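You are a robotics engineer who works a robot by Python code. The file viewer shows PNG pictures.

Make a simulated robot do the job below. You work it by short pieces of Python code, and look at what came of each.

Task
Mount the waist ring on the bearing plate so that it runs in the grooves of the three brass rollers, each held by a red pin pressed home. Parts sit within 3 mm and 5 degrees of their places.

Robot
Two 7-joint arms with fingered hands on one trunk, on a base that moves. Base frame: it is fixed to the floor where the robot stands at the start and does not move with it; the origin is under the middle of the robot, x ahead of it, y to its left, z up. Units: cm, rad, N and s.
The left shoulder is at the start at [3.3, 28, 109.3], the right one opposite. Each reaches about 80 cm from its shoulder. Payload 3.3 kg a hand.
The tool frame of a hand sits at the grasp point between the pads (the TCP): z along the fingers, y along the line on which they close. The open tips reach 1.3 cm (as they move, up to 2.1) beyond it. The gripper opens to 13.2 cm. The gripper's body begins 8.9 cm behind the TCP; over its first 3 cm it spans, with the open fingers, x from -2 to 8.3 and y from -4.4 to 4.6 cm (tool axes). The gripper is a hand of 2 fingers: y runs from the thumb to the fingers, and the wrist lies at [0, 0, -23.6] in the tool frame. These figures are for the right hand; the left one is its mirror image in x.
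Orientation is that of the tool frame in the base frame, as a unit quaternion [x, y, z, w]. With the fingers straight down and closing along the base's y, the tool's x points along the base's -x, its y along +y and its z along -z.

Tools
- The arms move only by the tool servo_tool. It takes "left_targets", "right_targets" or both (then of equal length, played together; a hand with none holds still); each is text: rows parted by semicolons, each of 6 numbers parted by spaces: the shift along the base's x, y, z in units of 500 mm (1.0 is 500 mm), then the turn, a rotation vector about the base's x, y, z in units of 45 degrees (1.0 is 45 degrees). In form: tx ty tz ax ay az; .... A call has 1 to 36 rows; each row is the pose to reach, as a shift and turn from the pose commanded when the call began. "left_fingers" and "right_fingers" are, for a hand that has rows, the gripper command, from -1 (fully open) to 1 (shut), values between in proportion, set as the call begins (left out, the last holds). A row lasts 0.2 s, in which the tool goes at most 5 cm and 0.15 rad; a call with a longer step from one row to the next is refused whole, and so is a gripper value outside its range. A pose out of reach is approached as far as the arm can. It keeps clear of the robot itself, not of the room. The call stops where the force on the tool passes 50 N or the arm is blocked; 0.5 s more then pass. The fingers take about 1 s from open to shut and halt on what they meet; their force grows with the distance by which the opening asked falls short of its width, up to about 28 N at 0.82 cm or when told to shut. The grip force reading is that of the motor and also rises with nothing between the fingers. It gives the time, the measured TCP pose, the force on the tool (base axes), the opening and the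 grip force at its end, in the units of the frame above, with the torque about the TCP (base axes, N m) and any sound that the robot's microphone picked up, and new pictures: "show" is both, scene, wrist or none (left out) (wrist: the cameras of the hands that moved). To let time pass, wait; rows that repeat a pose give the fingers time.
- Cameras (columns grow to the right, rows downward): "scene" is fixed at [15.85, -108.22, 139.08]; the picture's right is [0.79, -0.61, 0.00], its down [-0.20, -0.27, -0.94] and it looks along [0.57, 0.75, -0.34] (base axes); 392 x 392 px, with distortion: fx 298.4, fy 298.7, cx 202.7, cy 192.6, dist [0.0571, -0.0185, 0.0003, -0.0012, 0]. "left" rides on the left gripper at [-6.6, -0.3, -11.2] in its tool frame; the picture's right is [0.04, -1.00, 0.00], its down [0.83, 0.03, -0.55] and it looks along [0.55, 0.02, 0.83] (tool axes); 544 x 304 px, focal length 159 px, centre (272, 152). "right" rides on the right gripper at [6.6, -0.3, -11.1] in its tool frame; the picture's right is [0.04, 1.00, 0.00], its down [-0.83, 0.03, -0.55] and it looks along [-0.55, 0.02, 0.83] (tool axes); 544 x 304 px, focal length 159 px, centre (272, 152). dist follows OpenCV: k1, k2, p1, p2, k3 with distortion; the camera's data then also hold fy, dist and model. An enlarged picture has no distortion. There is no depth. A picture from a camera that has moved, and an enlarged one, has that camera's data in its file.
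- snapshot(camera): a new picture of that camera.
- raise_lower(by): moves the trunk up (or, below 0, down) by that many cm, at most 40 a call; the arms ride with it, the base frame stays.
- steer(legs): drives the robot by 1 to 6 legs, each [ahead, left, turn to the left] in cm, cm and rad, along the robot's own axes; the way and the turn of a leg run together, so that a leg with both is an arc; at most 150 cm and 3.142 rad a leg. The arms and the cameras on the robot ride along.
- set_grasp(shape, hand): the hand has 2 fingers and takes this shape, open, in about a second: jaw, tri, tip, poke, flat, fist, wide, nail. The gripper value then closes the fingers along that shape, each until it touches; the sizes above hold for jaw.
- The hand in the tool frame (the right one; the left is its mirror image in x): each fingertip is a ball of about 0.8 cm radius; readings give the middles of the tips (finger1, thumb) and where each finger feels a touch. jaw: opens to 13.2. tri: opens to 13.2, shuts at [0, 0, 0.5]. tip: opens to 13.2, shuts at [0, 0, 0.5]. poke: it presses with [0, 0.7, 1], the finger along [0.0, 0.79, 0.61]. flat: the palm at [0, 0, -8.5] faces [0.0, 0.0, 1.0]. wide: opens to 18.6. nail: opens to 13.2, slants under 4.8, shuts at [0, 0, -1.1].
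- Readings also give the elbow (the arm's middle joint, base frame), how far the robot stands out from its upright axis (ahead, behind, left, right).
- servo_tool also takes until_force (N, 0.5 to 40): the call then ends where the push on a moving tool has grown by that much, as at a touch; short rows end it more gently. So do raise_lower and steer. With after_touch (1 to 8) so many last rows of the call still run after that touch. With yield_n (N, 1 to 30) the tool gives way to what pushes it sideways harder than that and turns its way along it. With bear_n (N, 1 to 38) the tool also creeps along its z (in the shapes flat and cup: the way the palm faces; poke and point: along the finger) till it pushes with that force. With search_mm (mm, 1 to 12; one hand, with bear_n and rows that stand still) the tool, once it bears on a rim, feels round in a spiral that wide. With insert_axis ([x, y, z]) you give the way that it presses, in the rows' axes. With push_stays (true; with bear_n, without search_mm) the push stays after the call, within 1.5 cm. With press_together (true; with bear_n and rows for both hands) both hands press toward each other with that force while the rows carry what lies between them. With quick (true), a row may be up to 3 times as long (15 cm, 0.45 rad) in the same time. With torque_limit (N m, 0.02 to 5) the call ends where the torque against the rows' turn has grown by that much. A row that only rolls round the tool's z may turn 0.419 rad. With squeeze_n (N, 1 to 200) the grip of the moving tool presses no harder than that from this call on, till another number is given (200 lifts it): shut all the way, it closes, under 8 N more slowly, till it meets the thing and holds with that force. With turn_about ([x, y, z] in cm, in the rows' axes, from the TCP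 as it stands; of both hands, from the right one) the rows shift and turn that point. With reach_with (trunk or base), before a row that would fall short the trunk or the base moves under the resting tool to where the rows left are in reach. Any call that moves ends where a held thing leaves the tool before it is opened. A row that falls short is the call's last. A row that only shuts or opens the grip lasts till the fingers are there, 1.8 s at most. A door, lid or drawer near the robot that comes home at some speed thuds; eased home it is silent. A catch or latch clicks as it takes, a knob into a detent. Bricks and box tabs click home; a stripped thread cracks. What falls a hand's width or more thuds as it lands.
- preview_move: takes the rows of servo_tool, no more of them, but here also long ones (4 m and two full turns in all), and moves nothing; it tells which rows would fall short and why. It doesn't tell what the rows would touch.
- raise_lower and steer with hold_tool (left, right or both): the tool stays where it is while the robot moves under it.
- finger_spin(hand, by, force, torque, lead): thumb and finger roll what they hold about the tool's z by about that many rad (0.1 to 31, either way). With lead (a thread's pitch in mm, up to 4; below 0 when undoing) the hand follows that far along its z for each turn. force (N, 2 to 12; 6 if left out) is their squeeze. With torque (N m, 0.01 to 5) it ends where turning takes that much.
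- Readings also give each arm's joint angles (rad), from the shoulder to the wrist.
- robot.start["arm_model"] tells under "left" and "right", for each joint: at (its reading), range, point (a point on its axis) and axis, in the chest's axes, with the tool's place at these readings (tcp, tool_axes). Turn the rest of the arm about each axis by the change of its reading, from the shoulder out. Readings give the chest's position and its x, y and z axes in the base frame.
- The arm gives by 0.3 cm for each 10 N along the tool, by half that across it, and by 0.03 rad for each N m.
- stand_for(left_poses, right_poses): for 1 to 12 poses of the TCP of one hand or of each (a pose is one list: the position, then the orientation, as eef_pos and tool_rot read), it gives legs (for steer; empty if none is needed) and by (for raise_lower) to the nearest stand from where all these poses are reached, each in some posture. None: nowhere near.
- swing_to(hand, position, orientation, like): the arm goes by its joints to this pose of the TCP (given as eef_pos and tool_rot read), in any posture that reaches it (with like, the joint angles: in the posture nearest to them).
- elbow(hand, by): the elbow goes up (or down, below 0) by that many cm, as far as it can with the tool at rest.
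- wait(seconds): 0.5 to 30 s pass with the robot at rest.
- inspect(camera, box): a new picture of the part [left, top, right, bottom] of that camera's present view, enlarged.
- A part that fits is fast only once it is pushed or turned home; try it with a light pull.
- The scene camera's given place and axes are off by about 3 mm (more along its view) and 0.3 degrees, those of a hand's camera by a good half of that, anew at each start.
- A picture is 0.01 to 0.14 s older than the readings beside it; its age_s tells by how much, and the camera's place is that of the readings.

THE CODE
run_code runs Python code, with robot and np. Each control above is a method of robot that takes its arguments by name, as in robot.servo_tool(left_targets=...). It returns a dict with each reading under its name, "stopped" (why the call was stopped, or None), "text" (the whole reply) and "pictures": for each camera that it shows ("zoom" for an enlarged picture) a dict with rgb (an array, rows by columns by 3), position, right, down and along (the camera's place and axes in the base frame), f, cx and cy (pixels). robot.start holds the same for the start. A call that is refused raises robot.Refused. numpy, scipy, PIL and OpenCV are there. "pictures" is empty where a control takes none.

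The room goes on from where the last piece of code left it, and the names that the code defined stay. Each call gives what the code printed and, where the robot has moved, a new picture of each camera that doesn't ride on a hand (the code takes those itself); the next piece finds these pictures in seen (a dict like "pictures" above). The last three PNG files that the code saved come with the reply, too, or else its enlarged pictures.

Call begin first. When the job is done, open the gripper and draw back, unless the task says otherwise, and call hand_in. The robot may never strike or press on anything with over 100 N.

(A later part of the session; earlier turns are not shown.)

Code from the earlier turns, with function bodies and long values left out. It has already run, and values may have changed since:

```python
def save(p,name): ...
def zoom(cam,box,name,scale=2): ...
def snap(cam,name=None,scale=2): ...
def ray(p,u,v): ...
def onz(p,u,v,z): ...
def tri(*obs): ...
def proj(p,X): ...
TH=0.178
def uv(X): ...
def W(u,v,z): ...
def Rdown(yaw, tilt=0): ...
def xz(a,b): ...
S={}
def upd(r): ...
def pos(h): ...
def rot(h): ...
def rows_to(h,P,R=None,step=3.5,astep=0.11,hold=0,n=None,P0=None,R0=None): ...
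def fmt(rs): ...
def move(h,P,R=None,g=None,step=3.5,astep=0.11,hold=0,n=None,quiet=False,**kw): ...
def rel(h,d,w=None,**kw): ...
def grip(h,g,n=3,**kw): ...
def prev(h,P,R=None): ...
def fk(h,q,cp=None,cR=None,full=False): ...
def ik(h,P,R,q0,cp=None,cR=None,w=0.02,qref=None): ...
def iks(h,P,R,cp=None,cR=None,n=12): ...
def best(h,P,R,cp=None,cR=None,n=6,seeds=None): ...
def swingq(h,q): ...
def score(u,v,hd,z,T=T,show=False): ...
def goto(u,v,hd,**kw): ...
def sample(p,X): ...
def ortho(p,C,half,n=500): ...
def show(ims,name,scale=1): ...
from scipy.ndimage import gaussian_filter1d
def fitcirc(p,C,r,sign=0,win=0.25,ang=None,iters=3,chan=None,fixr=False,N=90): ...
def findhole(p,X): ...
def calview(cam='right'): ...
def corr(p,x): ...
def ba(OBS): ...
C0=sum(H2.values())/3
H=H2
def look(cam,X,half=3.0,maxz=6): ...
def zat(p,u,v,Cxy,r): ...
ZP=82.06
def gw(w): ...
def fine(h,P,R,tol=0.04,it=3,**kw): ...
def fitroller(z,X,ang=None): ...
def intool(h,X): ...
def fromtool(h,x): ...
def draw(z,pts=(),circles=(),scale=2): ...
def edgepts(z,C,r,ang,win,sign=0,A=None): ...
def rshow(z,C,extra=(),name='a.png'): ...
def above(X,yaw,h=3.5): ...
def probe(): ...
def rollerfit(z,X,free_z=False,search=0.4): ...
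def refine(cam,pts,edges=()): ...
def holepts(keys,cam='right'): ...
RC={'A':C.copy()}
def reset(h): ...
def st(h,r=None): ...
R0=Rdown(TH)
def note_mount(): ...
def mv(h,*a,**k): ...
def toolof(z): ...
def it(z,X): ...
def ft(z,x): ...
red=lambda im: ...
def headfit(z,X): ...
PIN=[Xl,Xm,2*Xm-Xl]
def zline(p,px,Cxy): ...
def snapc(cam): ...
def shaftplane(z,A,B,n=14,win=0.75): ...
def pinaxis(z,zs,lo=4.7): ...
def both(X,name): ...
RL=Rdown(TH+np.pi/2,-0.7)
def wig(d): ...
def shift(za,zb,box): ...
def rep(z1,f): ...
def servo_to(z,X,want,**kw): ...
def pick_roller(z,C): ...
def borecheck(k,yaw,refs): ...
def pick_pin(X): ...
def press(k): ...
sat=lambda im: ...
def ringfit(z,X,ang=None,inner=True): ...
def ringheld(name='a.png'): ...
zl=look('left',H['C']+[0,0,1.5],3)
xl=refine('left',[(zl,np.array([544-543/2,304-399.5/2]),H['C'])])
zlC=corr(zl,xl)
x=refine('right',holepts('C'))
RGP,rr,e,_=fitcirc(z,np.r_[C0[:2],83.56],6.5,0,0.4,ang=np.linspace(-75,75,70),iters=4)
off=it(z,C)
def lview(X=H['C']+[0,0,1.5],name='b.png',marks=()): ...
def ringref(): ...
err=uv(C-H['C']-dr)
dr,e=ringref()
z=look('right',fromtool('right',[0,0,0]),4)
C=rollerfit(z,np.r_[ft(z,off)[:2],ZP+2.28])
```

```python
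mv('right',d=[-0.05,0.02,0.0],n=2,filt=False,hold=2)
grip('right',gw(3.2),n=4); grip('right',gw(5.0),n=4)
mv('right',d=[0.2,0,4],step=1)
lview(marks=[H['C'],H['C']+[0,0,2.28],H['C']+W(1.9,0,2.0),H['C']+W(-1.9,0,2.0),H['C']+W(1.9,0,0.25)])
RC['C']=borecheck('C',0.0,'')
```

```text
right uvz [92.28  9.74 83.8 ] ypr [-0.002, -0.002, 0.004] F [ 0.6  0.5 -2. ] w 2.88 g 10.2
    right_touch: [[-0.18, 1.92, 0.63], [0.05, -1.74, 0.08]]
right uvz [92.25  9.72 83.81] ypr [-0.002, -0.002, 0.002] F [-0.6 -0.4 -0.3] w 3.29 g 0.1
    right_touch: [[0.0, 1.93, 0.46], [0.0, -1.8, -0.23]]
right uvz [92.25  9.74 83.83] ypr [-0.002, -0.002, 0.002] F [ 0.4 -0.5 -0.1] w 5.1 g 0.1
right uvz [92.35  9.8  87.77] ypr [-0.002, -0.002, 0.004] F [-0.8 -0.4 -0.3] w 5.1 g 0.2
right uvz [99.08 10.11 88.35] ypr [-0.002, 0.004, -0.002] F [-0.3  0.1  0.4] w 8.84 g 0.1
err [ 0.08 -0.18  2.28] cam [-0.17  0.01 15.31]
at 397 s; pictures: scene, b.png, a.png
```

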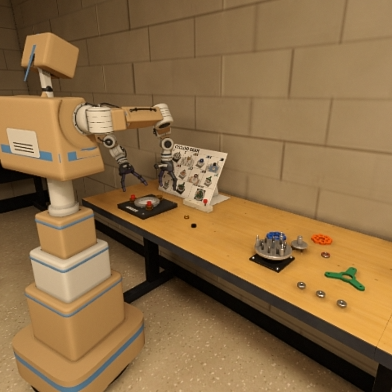

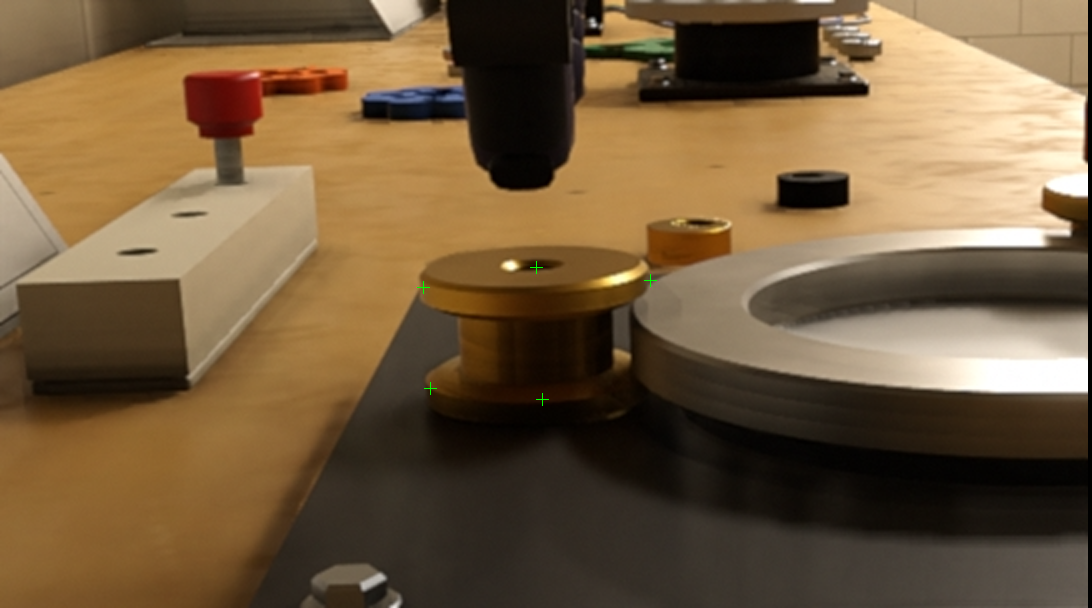

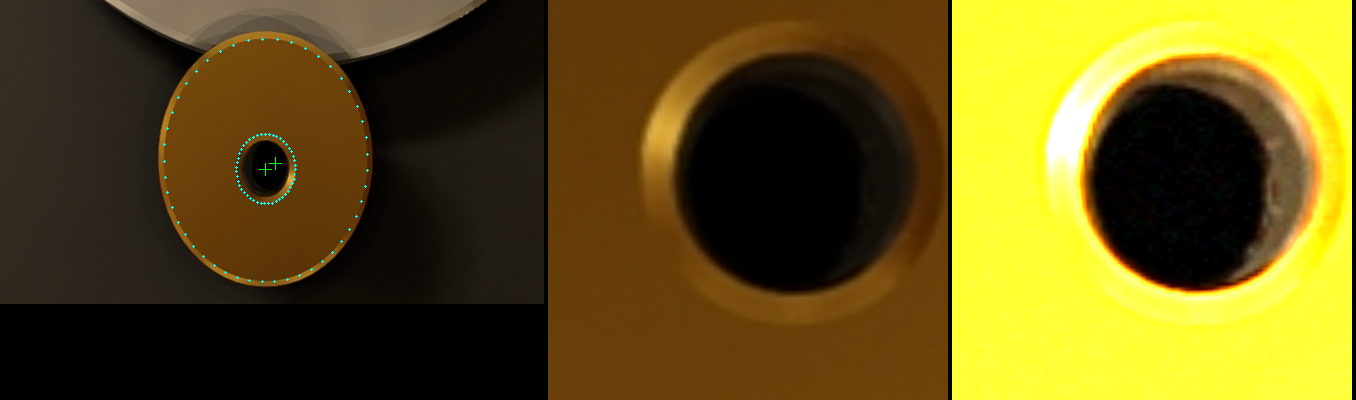

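```python
RC['C']=H['C']+W(0.045,-0.14,2.28)
mv('right',W(96,5,92.5),R0,quiet=True)
pick_pin(PIN[2])
mv('right',d=[-4,3,3])
mv('right',np.r_[RC['C'][:2]-W(0.1,0.08,0)[:2],92],R0,quiet=True)
mv('right',d=[0,0,-1.4],step=0.7,hold=2)
z=look('right',RC['C']+[0,0,1],2.5); show(z,'b.png',2)
lview(RC['C']+[0,0,2],'c.png')
```

```text
right uvz [ 96.24 -14.62  92.58] ypr [0.006, 0.002, -0.004] F [-0.3 -0.4 -0.2] w 3.07 g 0.1
right uvz [102.32 -14.6   88.09] ypr [0.006, 0.002, -0.004] F [0.7 0.8 0.2] w 3.07 g 0.0
pin [102.29 -14.59  85.62] 1.0667790716553665 0.003992333644222135 [-0.   -0.15  2.5 ]
right uvz [102.21 -14.74  85.44] ypr [0.006, 0.002, -0.004] F [ 0.6  0.3 -0.4] w 3.07 g 0.0
in tool [-0.1   0.12 -0.19]
right uvz [102.27 -14.75  85.46] ypr [0.006, 0.002, -0.004] F [ 0.1 -0.2  0.2] w 3.07 g 0.1
in tool [-0.03  0.14 -0.19]
right uvz [102.27 -14.75  85.45] ypr [0.006, 0.002, -0.004] F [-0.3 -0.2  1. ] w 1.72 g 13.4
    right_touch: [[-0.18, 1.02, 0.5], [-0.14, -0.97, 0.46]]
held [-0.17  0.08 -0.19]
right uvz [102.2  -14.86  89.53] ypr [0.006, 0.002, -0.004] F [0.2 0.1 1.2] w 1.72 g 14.0
    right_touch: [[-0.03, 1.06, 0.51], [-0.15, -1.03, 0.48]]
right uvz [ 98.34 -11.88  92.55] ypr [0.006, 0.001, -0.006] F [-0.7 -0.2 -0.2] w 1.72 g 14.1
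    right_touch: [[-0.11, 1.15, 0.5], [-0.12, -0.98, 0.51]]
right uvz [92.37  9.9  90.61] ypr [-0.004, -0.0, 0.002] F [ 0.1 -0.4 -0.8] w 1.72 g 14.0
    right_touch: [[-0.08, 1.08, 0.49], [-0.11, -1.08, 0.44]]
at 414 s; pictures: scene, a.png, b.png, c.png
```

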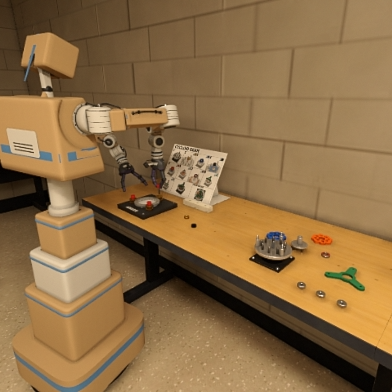

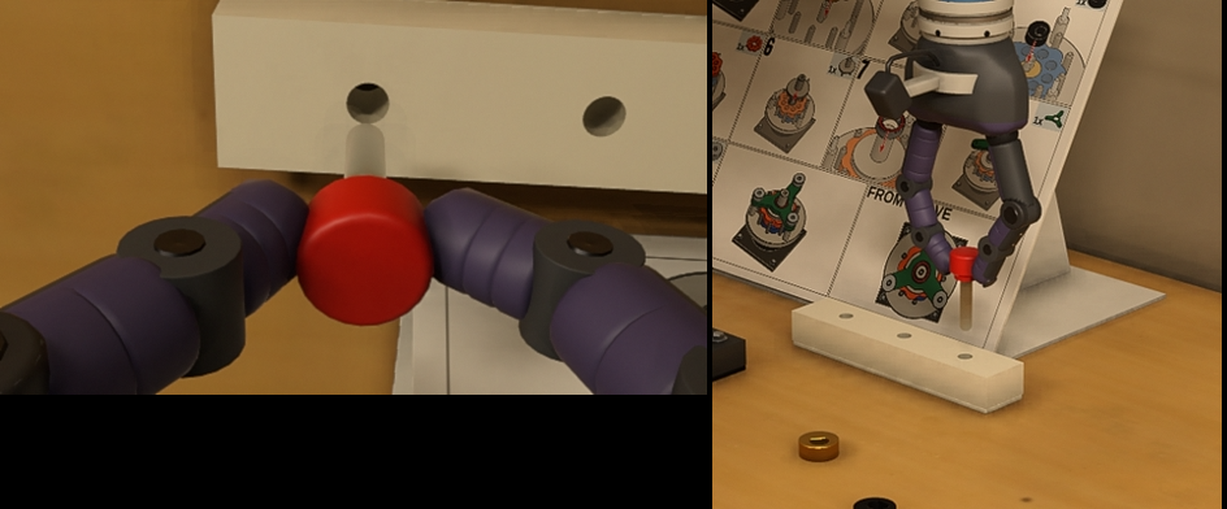

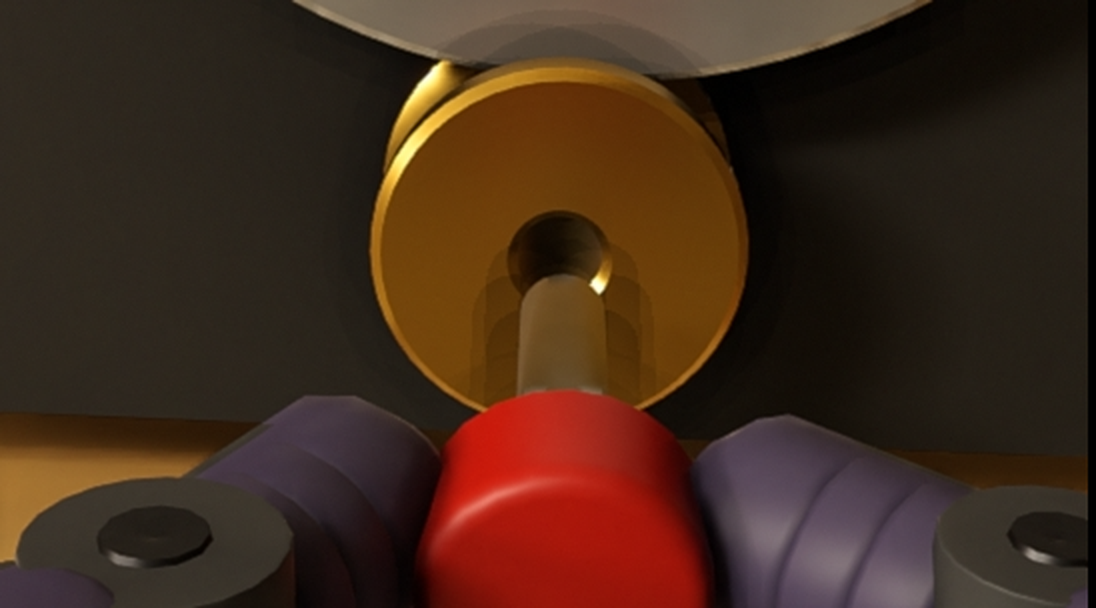

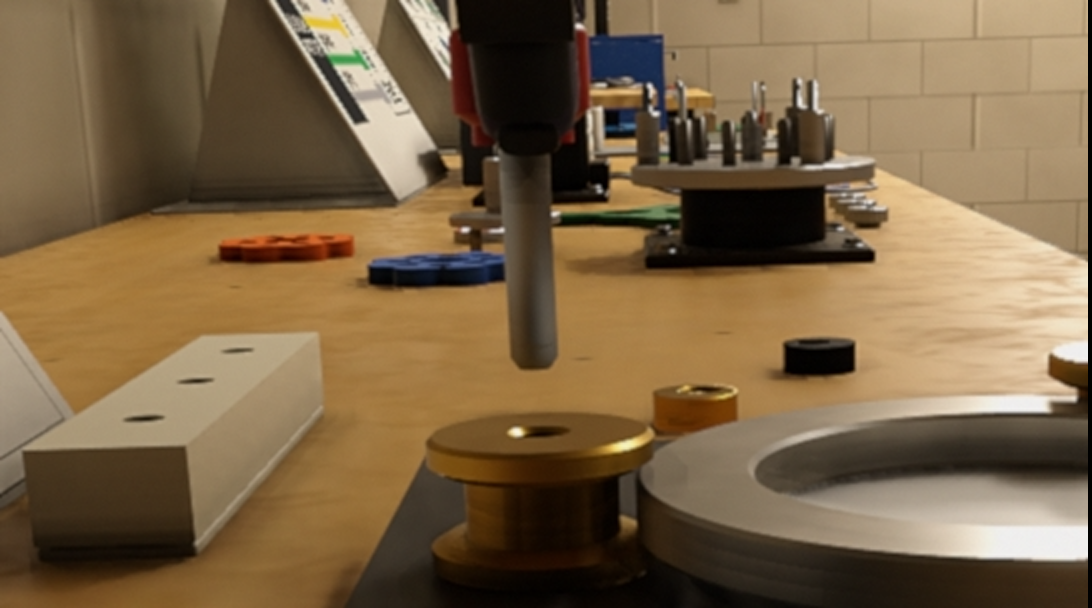

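```python
mv('right',d=[-0.04,-0.01,-0.7],step=0.35,filt=False,quiet=True)
r=mv('right',d=[0,0,-1.5],step=0.12,filt=False,until_force=3)
def cerr():
    dr,e=ringref(); z=look('right',RC['C'],2.8); C=rollerfit(z,RC['C']+dr); print('ring off',uv(dr),round(e,3),'roller',uv(C-H['C']-dr)); rshow(z,C); return uv(C-H['C']-dr)
if not r['stopped']:
    mv('right',d=[-0.05,0.15,0],n=3,filt=False,hold=2)
    cerr()
    r=mv('right',d=[0,0,-1.15],step=0.08,filt=False,until_force=8)
r=upd(robot.wait(seconds=0.5)); st('right',r)
cerr()
lview(marks=[H['C'],H['C']+[0,0,2.28],H['C']+W(1.9,0,2.0),H['C']+W(-1.9,0,2.0),H['C']+W(1.9,0,0.25)])
```

```text
right uvz [92.34  9.64 88.28] ypr [-0.002, -0.0, 0.002] F [-0.4 -0.9 -0.5] w 1.72 g 14.2
    right_touch: [[-0.11, 1.07, 0.52], [-0.15, -0.92, 0.54]]
right uvz [92.16  9.84 88.31] ypr [-0.004, -0.002, 0.002] F [ 0.1 -0.  -0.8] w 1.71 g 14.0
    right_touch: [[-0.1, 1.08, 0.42], [-0.04, -0.96, 0.46]]
ring off [-0.03  0.05  0.  ] 0.005 roller [0.02 0.02 2.28]
right uvz [92.39  9.89 87.25] ypr [-0.002, -0.004, 0.002] F [-0.7 -0.8  5.2] w 1.74 g 13.7
    right_touch: [[-0.11, 1.11, 0.5], [-0.06, -0.99, 0.4]]
right uvz [92.39  9.88 87.25] ypr [-0.002, -0.004, 0.002] F [-0.4 -0.9  5. ] w 1.74 g 14.3
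    right_touch: [[-0.08, 1.17, 0.47], [-0.05, -1.06, 0.4]]
ring off [-0.09  0.    0.  ] 0.006 roller [0.06 0.04 2.28]
at 423 s; pictures: scene, a.png, b.png
```

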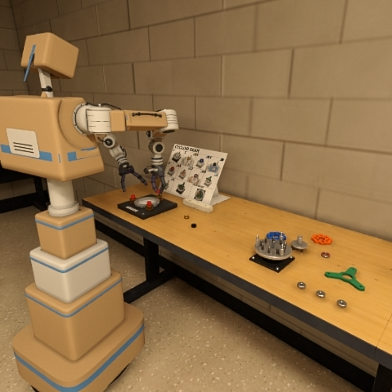

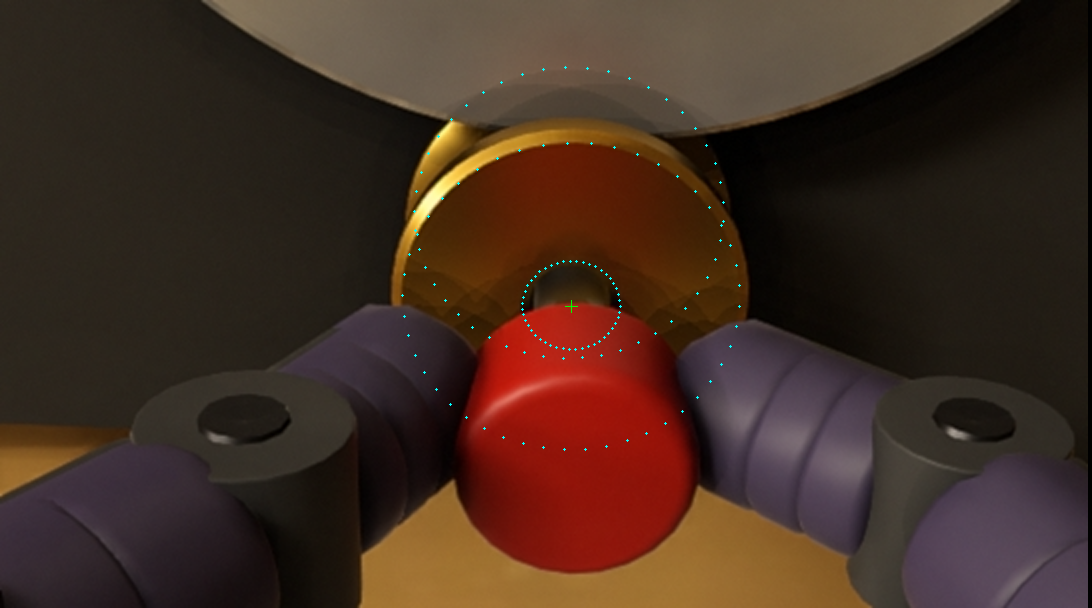

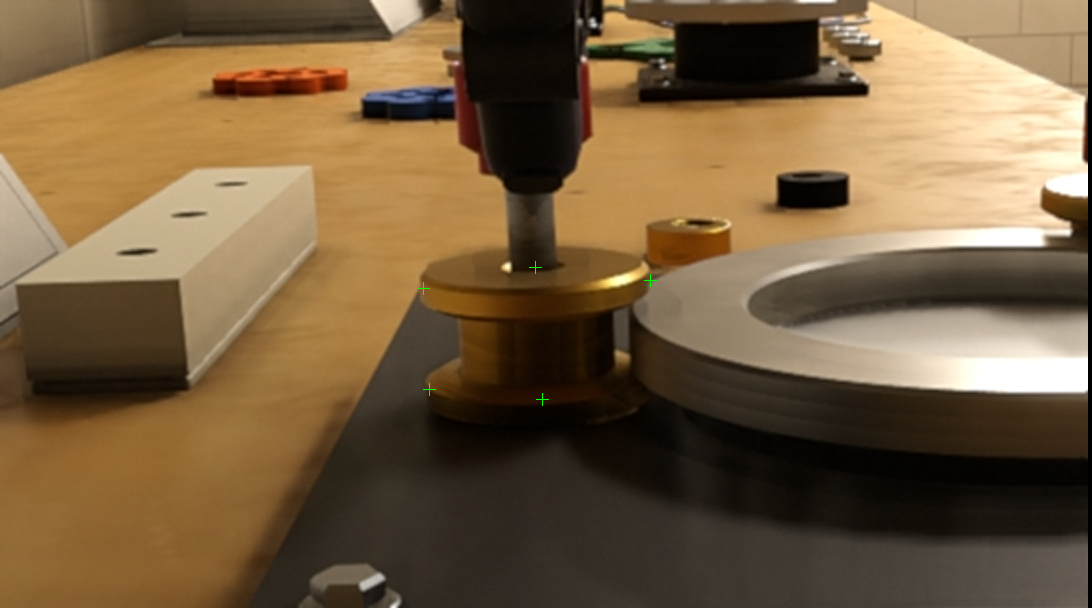

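```python
press('C')
lview(H['C']+[0,0,3],'a.png')
z=look('right',H['C']+[0,0,5],2.8); show(z,'b.png',2)
```

```text
right uvz [92.4   9.84 87.2 ] ypr [-0.002, -0.002, 0.002] F [-0.   0.4  1.1] w 3.36 g 0.0
head in tool [-0.21  0.1  -0.29] 1.0765899251257927 0.003880860934660335
right uvz [92.42  9.89 89.82] ypr [-0.002, -0.002, 0.002] F [ 0.1  0.8 -0.2] w 0.0 g 25.1
right uvz [92.39  9.89 89.4 ] ypr [-0.002, -0.0, 0.002] F [ 0.4 -0.2 -0.4] w 0.0 g 24.5
    stopped in row 7 (right hand): the force on the tool changed by as much as was asked; the commanded pose now lies on the row's line, as far along as the tool got
at 432 s; pictures: scene, a.png, b.png
```

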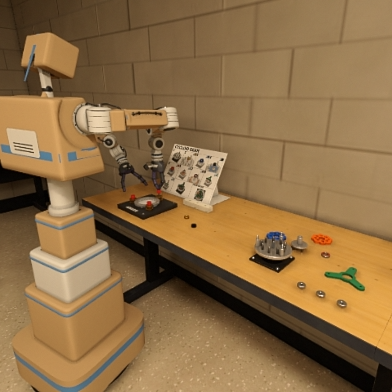

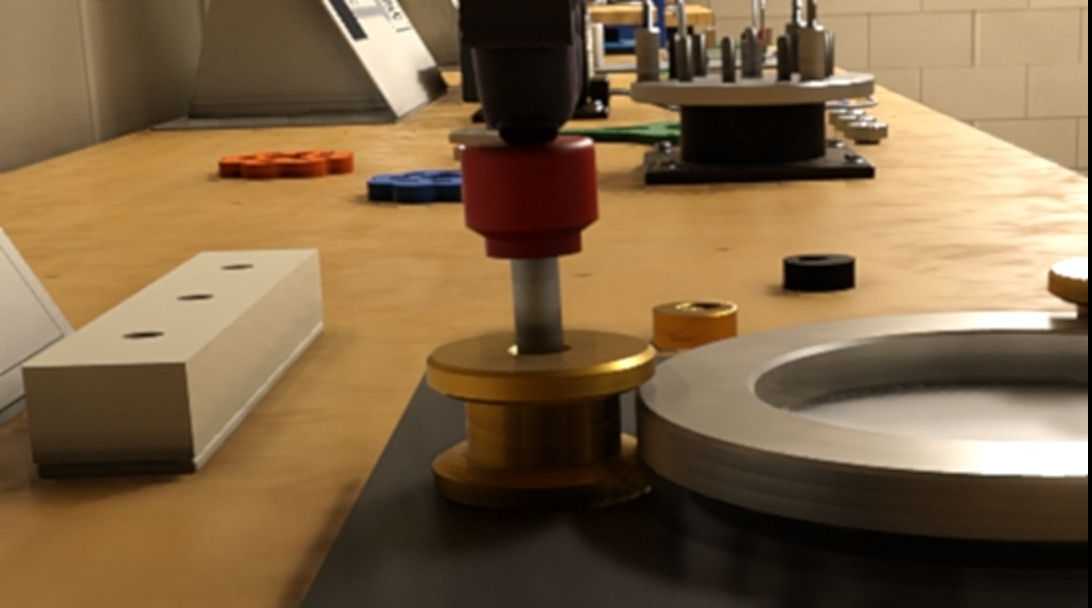

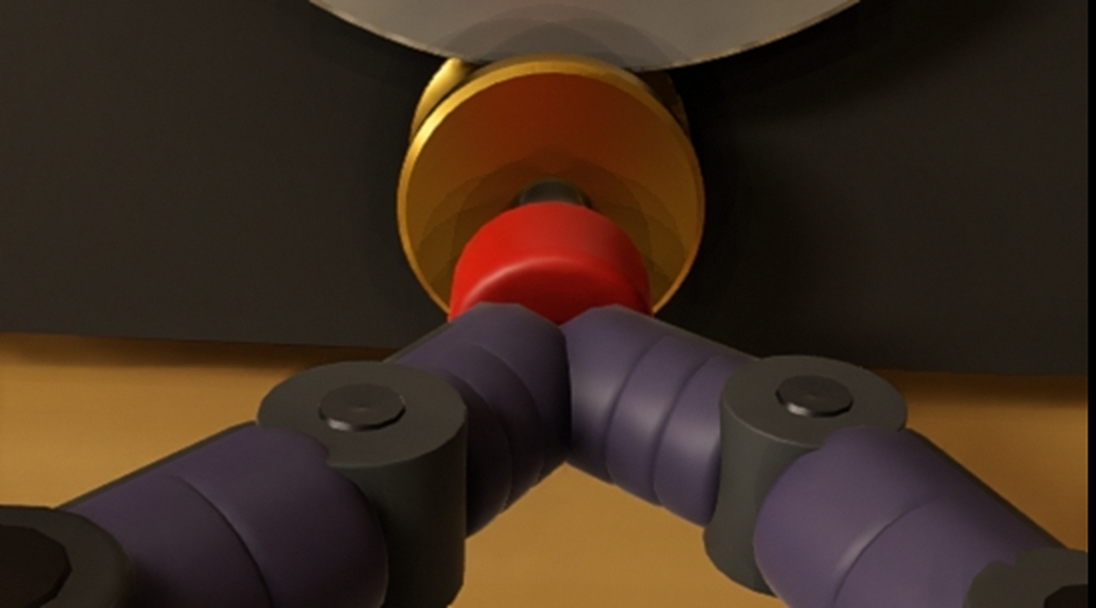

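```python
r=mv('right',d=[0,-0.06,-2.35],step=0.07,until_force=24,filt=False)
r=upd(robot.wait(seconds=0.5)); st('right',r)
mv('right',d=[0,0,4],step=1)
lview(H['C']+[0,0,2],'a.png')
mv('right',W(89,10,94),R0,g=gw(12),hold=4)
z=look('right',C0+W(0.5,0,1.5),10.5); show(z,'b.png',2)
```

```text
right uvz [92.43 10.05 87.66] ypr [-0.002, -0.0, 0.004] F [-2.4 -0.6 19.3] w 0.0 g 25.1
    heard: snap
right uvz [92.43 10.05 87.66] ypr [-0.002, -0.0, 0.004] F [-2.2 -0.1 20.1] w 0.0 g 25.1
right uvz [92.51  9.91 91.05] ypr [-0.004, -0.0, 0.004] F [-0.2 -0.9  0.5] w 0.0 g 24.9
right uvz [89.01 10.13 93.9 ] ypr [0.008, 0.004, -0.004] F [0.2 0.8 0.6] w 12.14 g 0.1
at 442 s; pictures: scene, a.png, b.png
```

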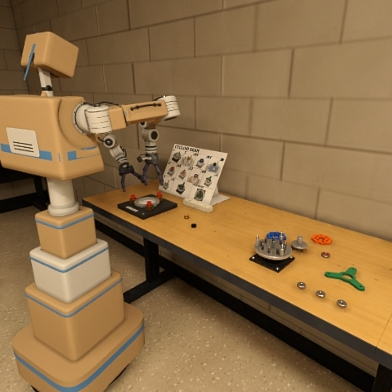

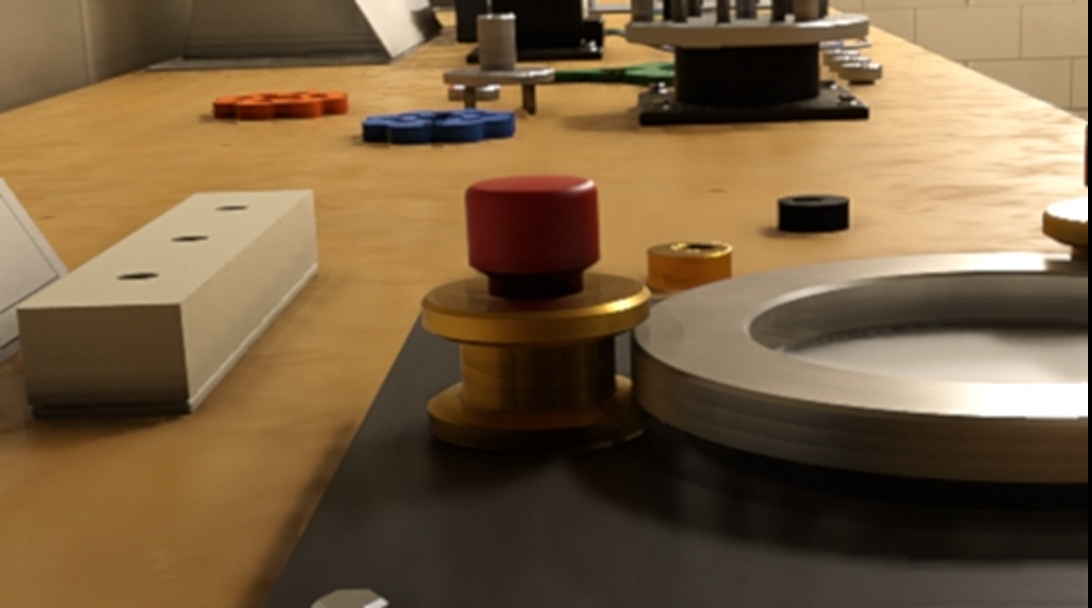

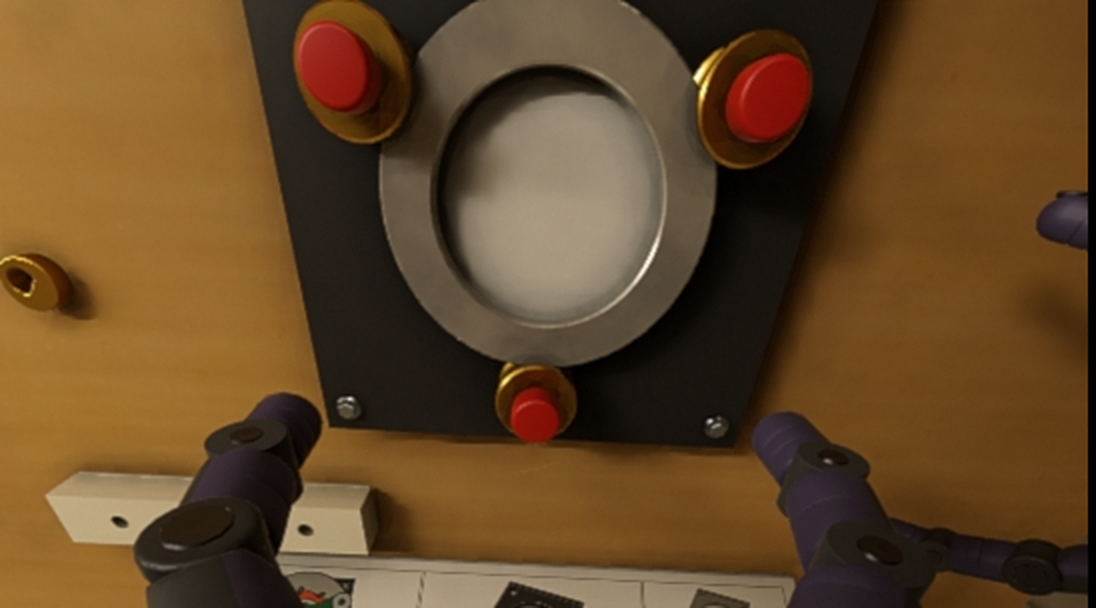

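```python
def survey():
    hs={}
    for k in H:
        X=H[k]+[0,0,4.15]; z=look('right',X,2.0); c,r,e=headfit(z,X); hs[k]=c; print(k,'head',uv(c-H[k]),round(r,3),round(e,3))
    z=look('right',C0+W(0,0,1.5),8.5)
    ang=np.r_[np.linspace(20,100,30),np.linspace(140,220,30),np.linspace(260,340,30)]
    c,r,e,_=fitcirc(z,np.r_[C0[:2],83.56],6.5,0,0.4,ang=ang,iters=4)
    m=sum(hs.values())/3; print('ring - heads centre',uv(c-m)[:2],'ring - C0',uv(c-C0)[:2],round(r,3),round(e,3))
    show(draw(z,[c],[(c,r)]),'a.png'); return uv(c-m)[:2]
mv('right',W(87,10,96),R0,hold=3)
survey()
```

```text
right uvz [86.97  9.92 95.88] ypr [-0.004, -0.01, -0.001] F [ 0.7 -0.1 -0.7] w 12.14 g 0.0
A head [-0.04 -0.01  4.15] 1.078 0.006
B head [-0.    0.04  4.15] 1.074 0.003
C head [-0.03  0.02  4.15] 1.065 0.006
ring - heads centre [-0.15  0.01] ring - C0 [-0.17  0.02] 6.519 0.012
at 443 s; pictures: scene, a.png
```

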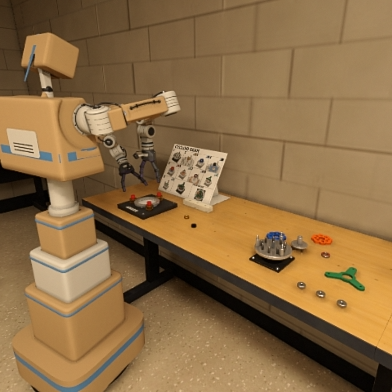

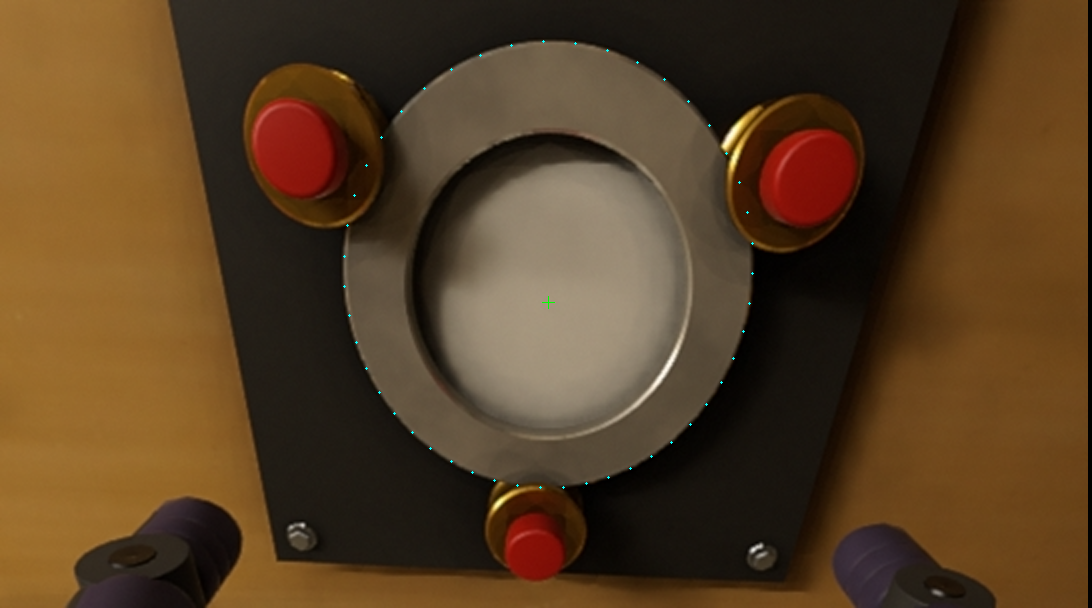

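```python
mv('right',W(76.4,10.05,90),R0,g=1,hold=8,squeeze_n=20)
mv('right',W(76.4,10.05,83.9),R0,step=0.8,until_force=3)
def ringedge():
    z=corr(look('left',H['C']+[0,0,1.5],3),xl); im=z['rgb'][::-1,::-1].astype(float).mean(2)
    row=im[162:172].mean(0); d=np.abs(gaussian_filter1d(row,0.8,order=1))
    def pk(a,b):
        k=a+d[a:b].argmax(); return k+0.5*(d[k-1]-d[k+1])/(d[k-1]-2*d[k]+d[k+1])
    return z,im,pk
z0,_,_=ringedge()
def moved():
    z1,_,_=ringedge(); return (shift(z0,z1,(110,115,225,170))-shift(z0,z1,(100,250,240,295)))[0]/30.0,z1
for i in range(22):
    r=mv('right',d=[0.2 if i<2 else 0.05,0,0],n=2,hold=2,filt=False,quiet=True)
    m,z1=moved(); f=uv(np.array(S['right_contact_force'])); print(i,round(m,3),f.round(1),S.get('right_touch') if 'right_touch' in r else '')
    if abs(m)>0.125 or abs(f[0])>4: break
mv('right',d=[-0.8,0,0],n=3,filt=False,quiet=True); mv('right',d=[0,0,6],step=1.5)
m,z1=moved(); print(m); show(np.vstack([z0['rgb'][::-1,::-1],z1['rgb'][::-1,::-1]]),'b.png',1.5)
```

```text
right uvz [76.43 10.16 90.07] ypr [-0.002, 0.004, -0.002] F [-0.2  0.   0.2] w 7.49 g 0.1
right uvz [76.2   9.85 83.99] ypr [-0.002, 0.004, -0.002] F [ 1.5 -0.3 -0.7] w 2.19 g 0.0
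0 -0.005 [ 0.6  0.4 -0.2] 
1 -0.008 [-0.1  0.2 -0.7] 
2 -0.005 [-0.5 -0.1 -0.5] 
3 -0.007 [ 0.1 -1.   1. ] 
4 -0.007 [ 0.4  0.3 -0.3] 
5 -0.009 [-0.1  0.3 -0.9] 
6 -0.006 [ 0.   0.6 -0.4] 
7 -0.006 [-0.9  0.6  0.1] 
8 -0.005 [ 0.6 -0.8 -0.2] 
9 -0.007 [-0.2  0.1 -0.2] 
10 -0.003 [-0.2 -0.1  0.8] 
11 -0.001 [-0.3  0.2 -0.3] 
12 0.068 [-0.4  0.4  0.9] 
13 0.068 [-0.6  0.4 -0.3] 
14 0.133 [-0.6 -0.6  0.3] 
right uvz [76.58  9.89 90.  ] ypr [-0.002, 0.002, -0.004] F [ 0.5  0.6 -0.1] w 0.0 g 19.9
0.14195837
at 465 s; pictures: scene, b.png
```

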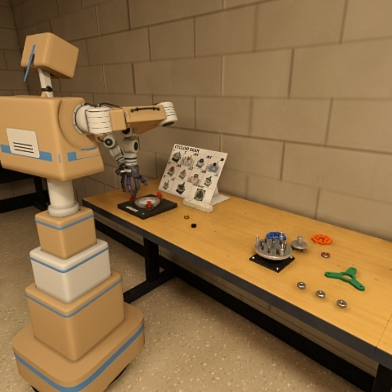

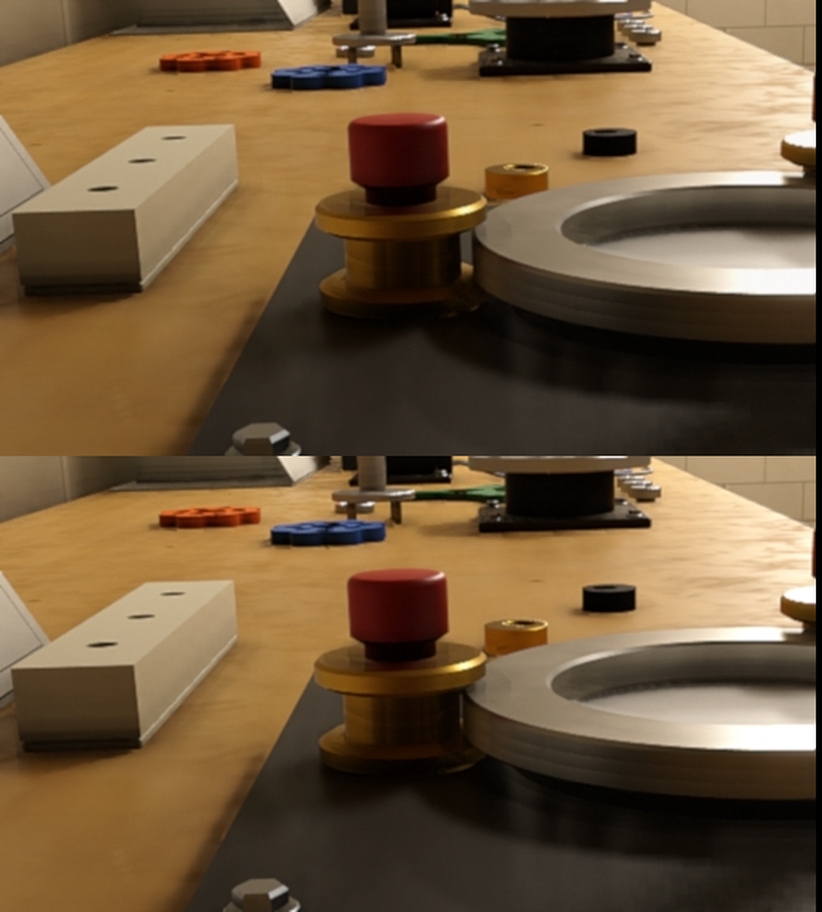

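```python
mv('right',W(87,10,96),R0,g=-1,hold=6)
survey()
ims=[]; 
for k in 'ABC':
    zl=corr(look('left',H[k]+[0,0,2],2.6),xl); ims.append(np.ascontiguousarray(draw(zl,[H[k]+[0,0,4.15]],scale=1)[::-1,::-1][:,150:400]))
show(ims,'b.png',1.7)
zs=look('scene',C0+[0,0,1],11); show(zs,'c.png',2)
```

```text
right uvz [86.91  9.98 95.94] ypr [0.0, -0.004, 0.002] F [ 0.8 -0.3  0.2] w 13.15 g 0.1
A head [-0.12 -0.01  4.15] 1.091 0.005
B head [-0.1   0.01  4.15] 1.076 0.004
C head [-0.1   0.01  4.15] 1.065 0.004
ring - heads centre [0.05 0.02] ring - C0 [-0.06  0.02] 6.538 0.009
at 468 s; pictures: scene, a.png, b.png, c.png
```

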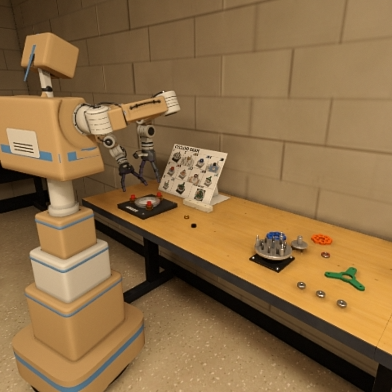

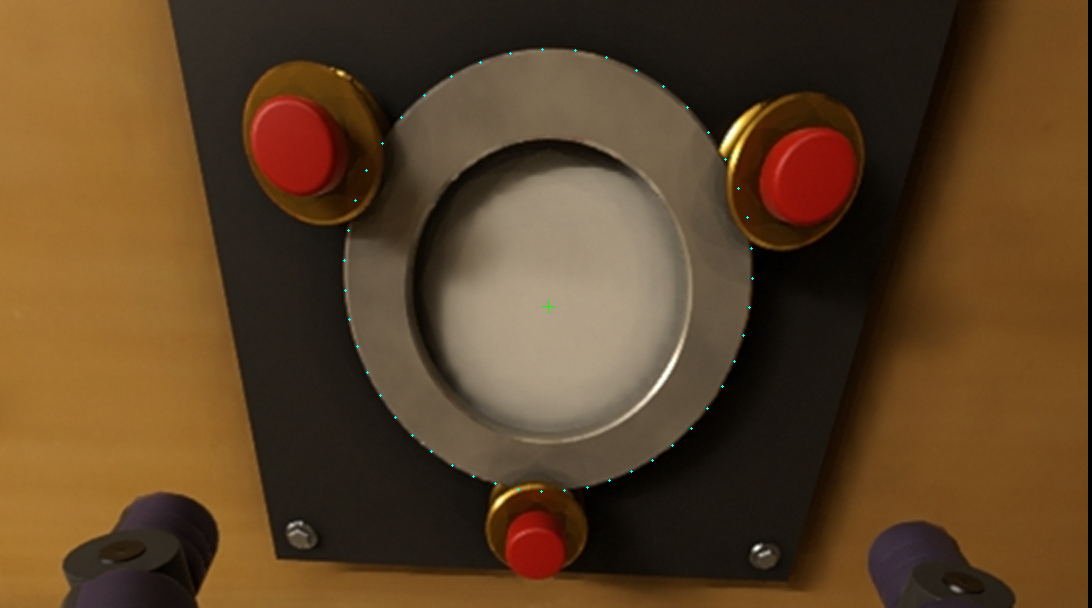

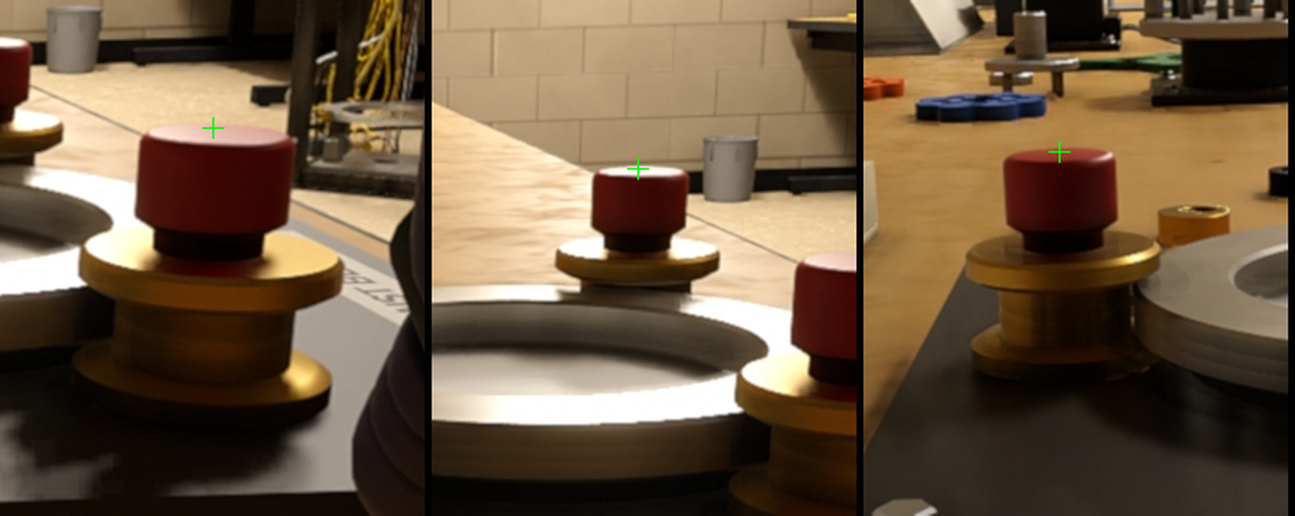

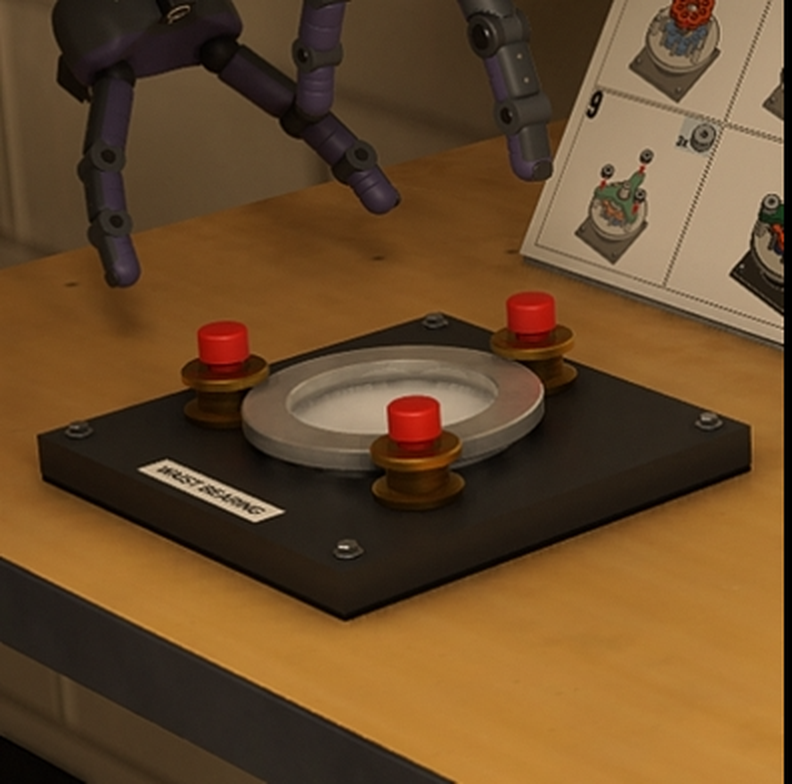

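```python
mv('left',W(84,38,97),RL,step=2.5,quiet=True)
mv('left',W(70,52,108),Rdown(TH+1.0,-0.2))
mv('right',W(86,-14,101),R0)
r=upd(robot.steer(legs=[[-12,0,0]])); st('right',r)
upd(robot.wait(seconds=2))
zs=look('scene',C0+[0,0,1],11); show(zs,'a.png',2)
zoom('scene',[110,130,392,340],'b.png')
```

```text
left uvz [ 69.94  51.95 108.06] ypr [1.001, 0.202, -0.003] F [ 0.7  0.1 -0.2] w 13.17 g 0.2
right uvz [ 86.09 -13.92 100.85] ypr [0.0, -0.002, 0.004] F [-0.3  0.2 -0.3] w 13.15 g 0.1
right uvz [ 74.26 -16.39 100.83] ypr [0.0, -0.002, 0.002] F [-0.1  0.7 -0.3] w 13.15 g 0.1
at 478 s; pictures: scene, a.png, b.png
```

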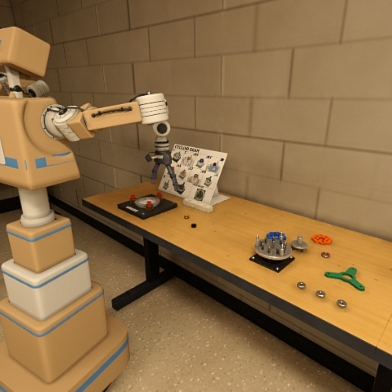

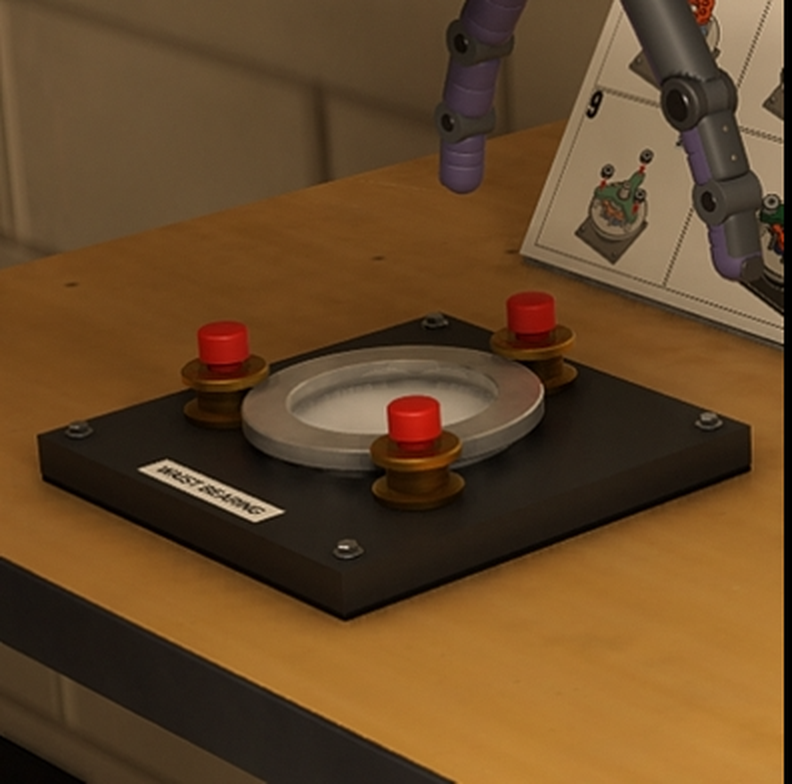

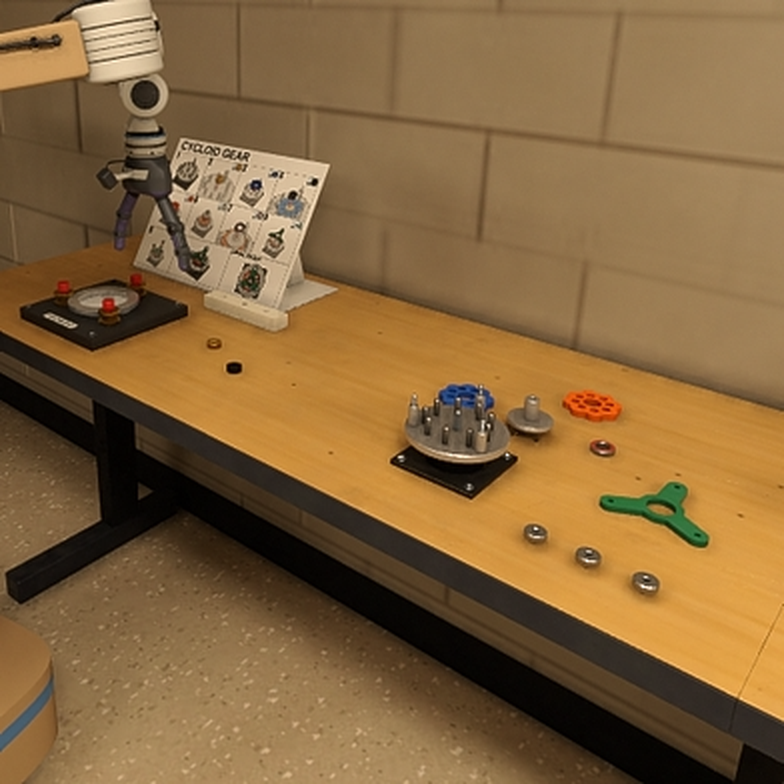

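Request:
hand_in()

```text
Handed in.
```

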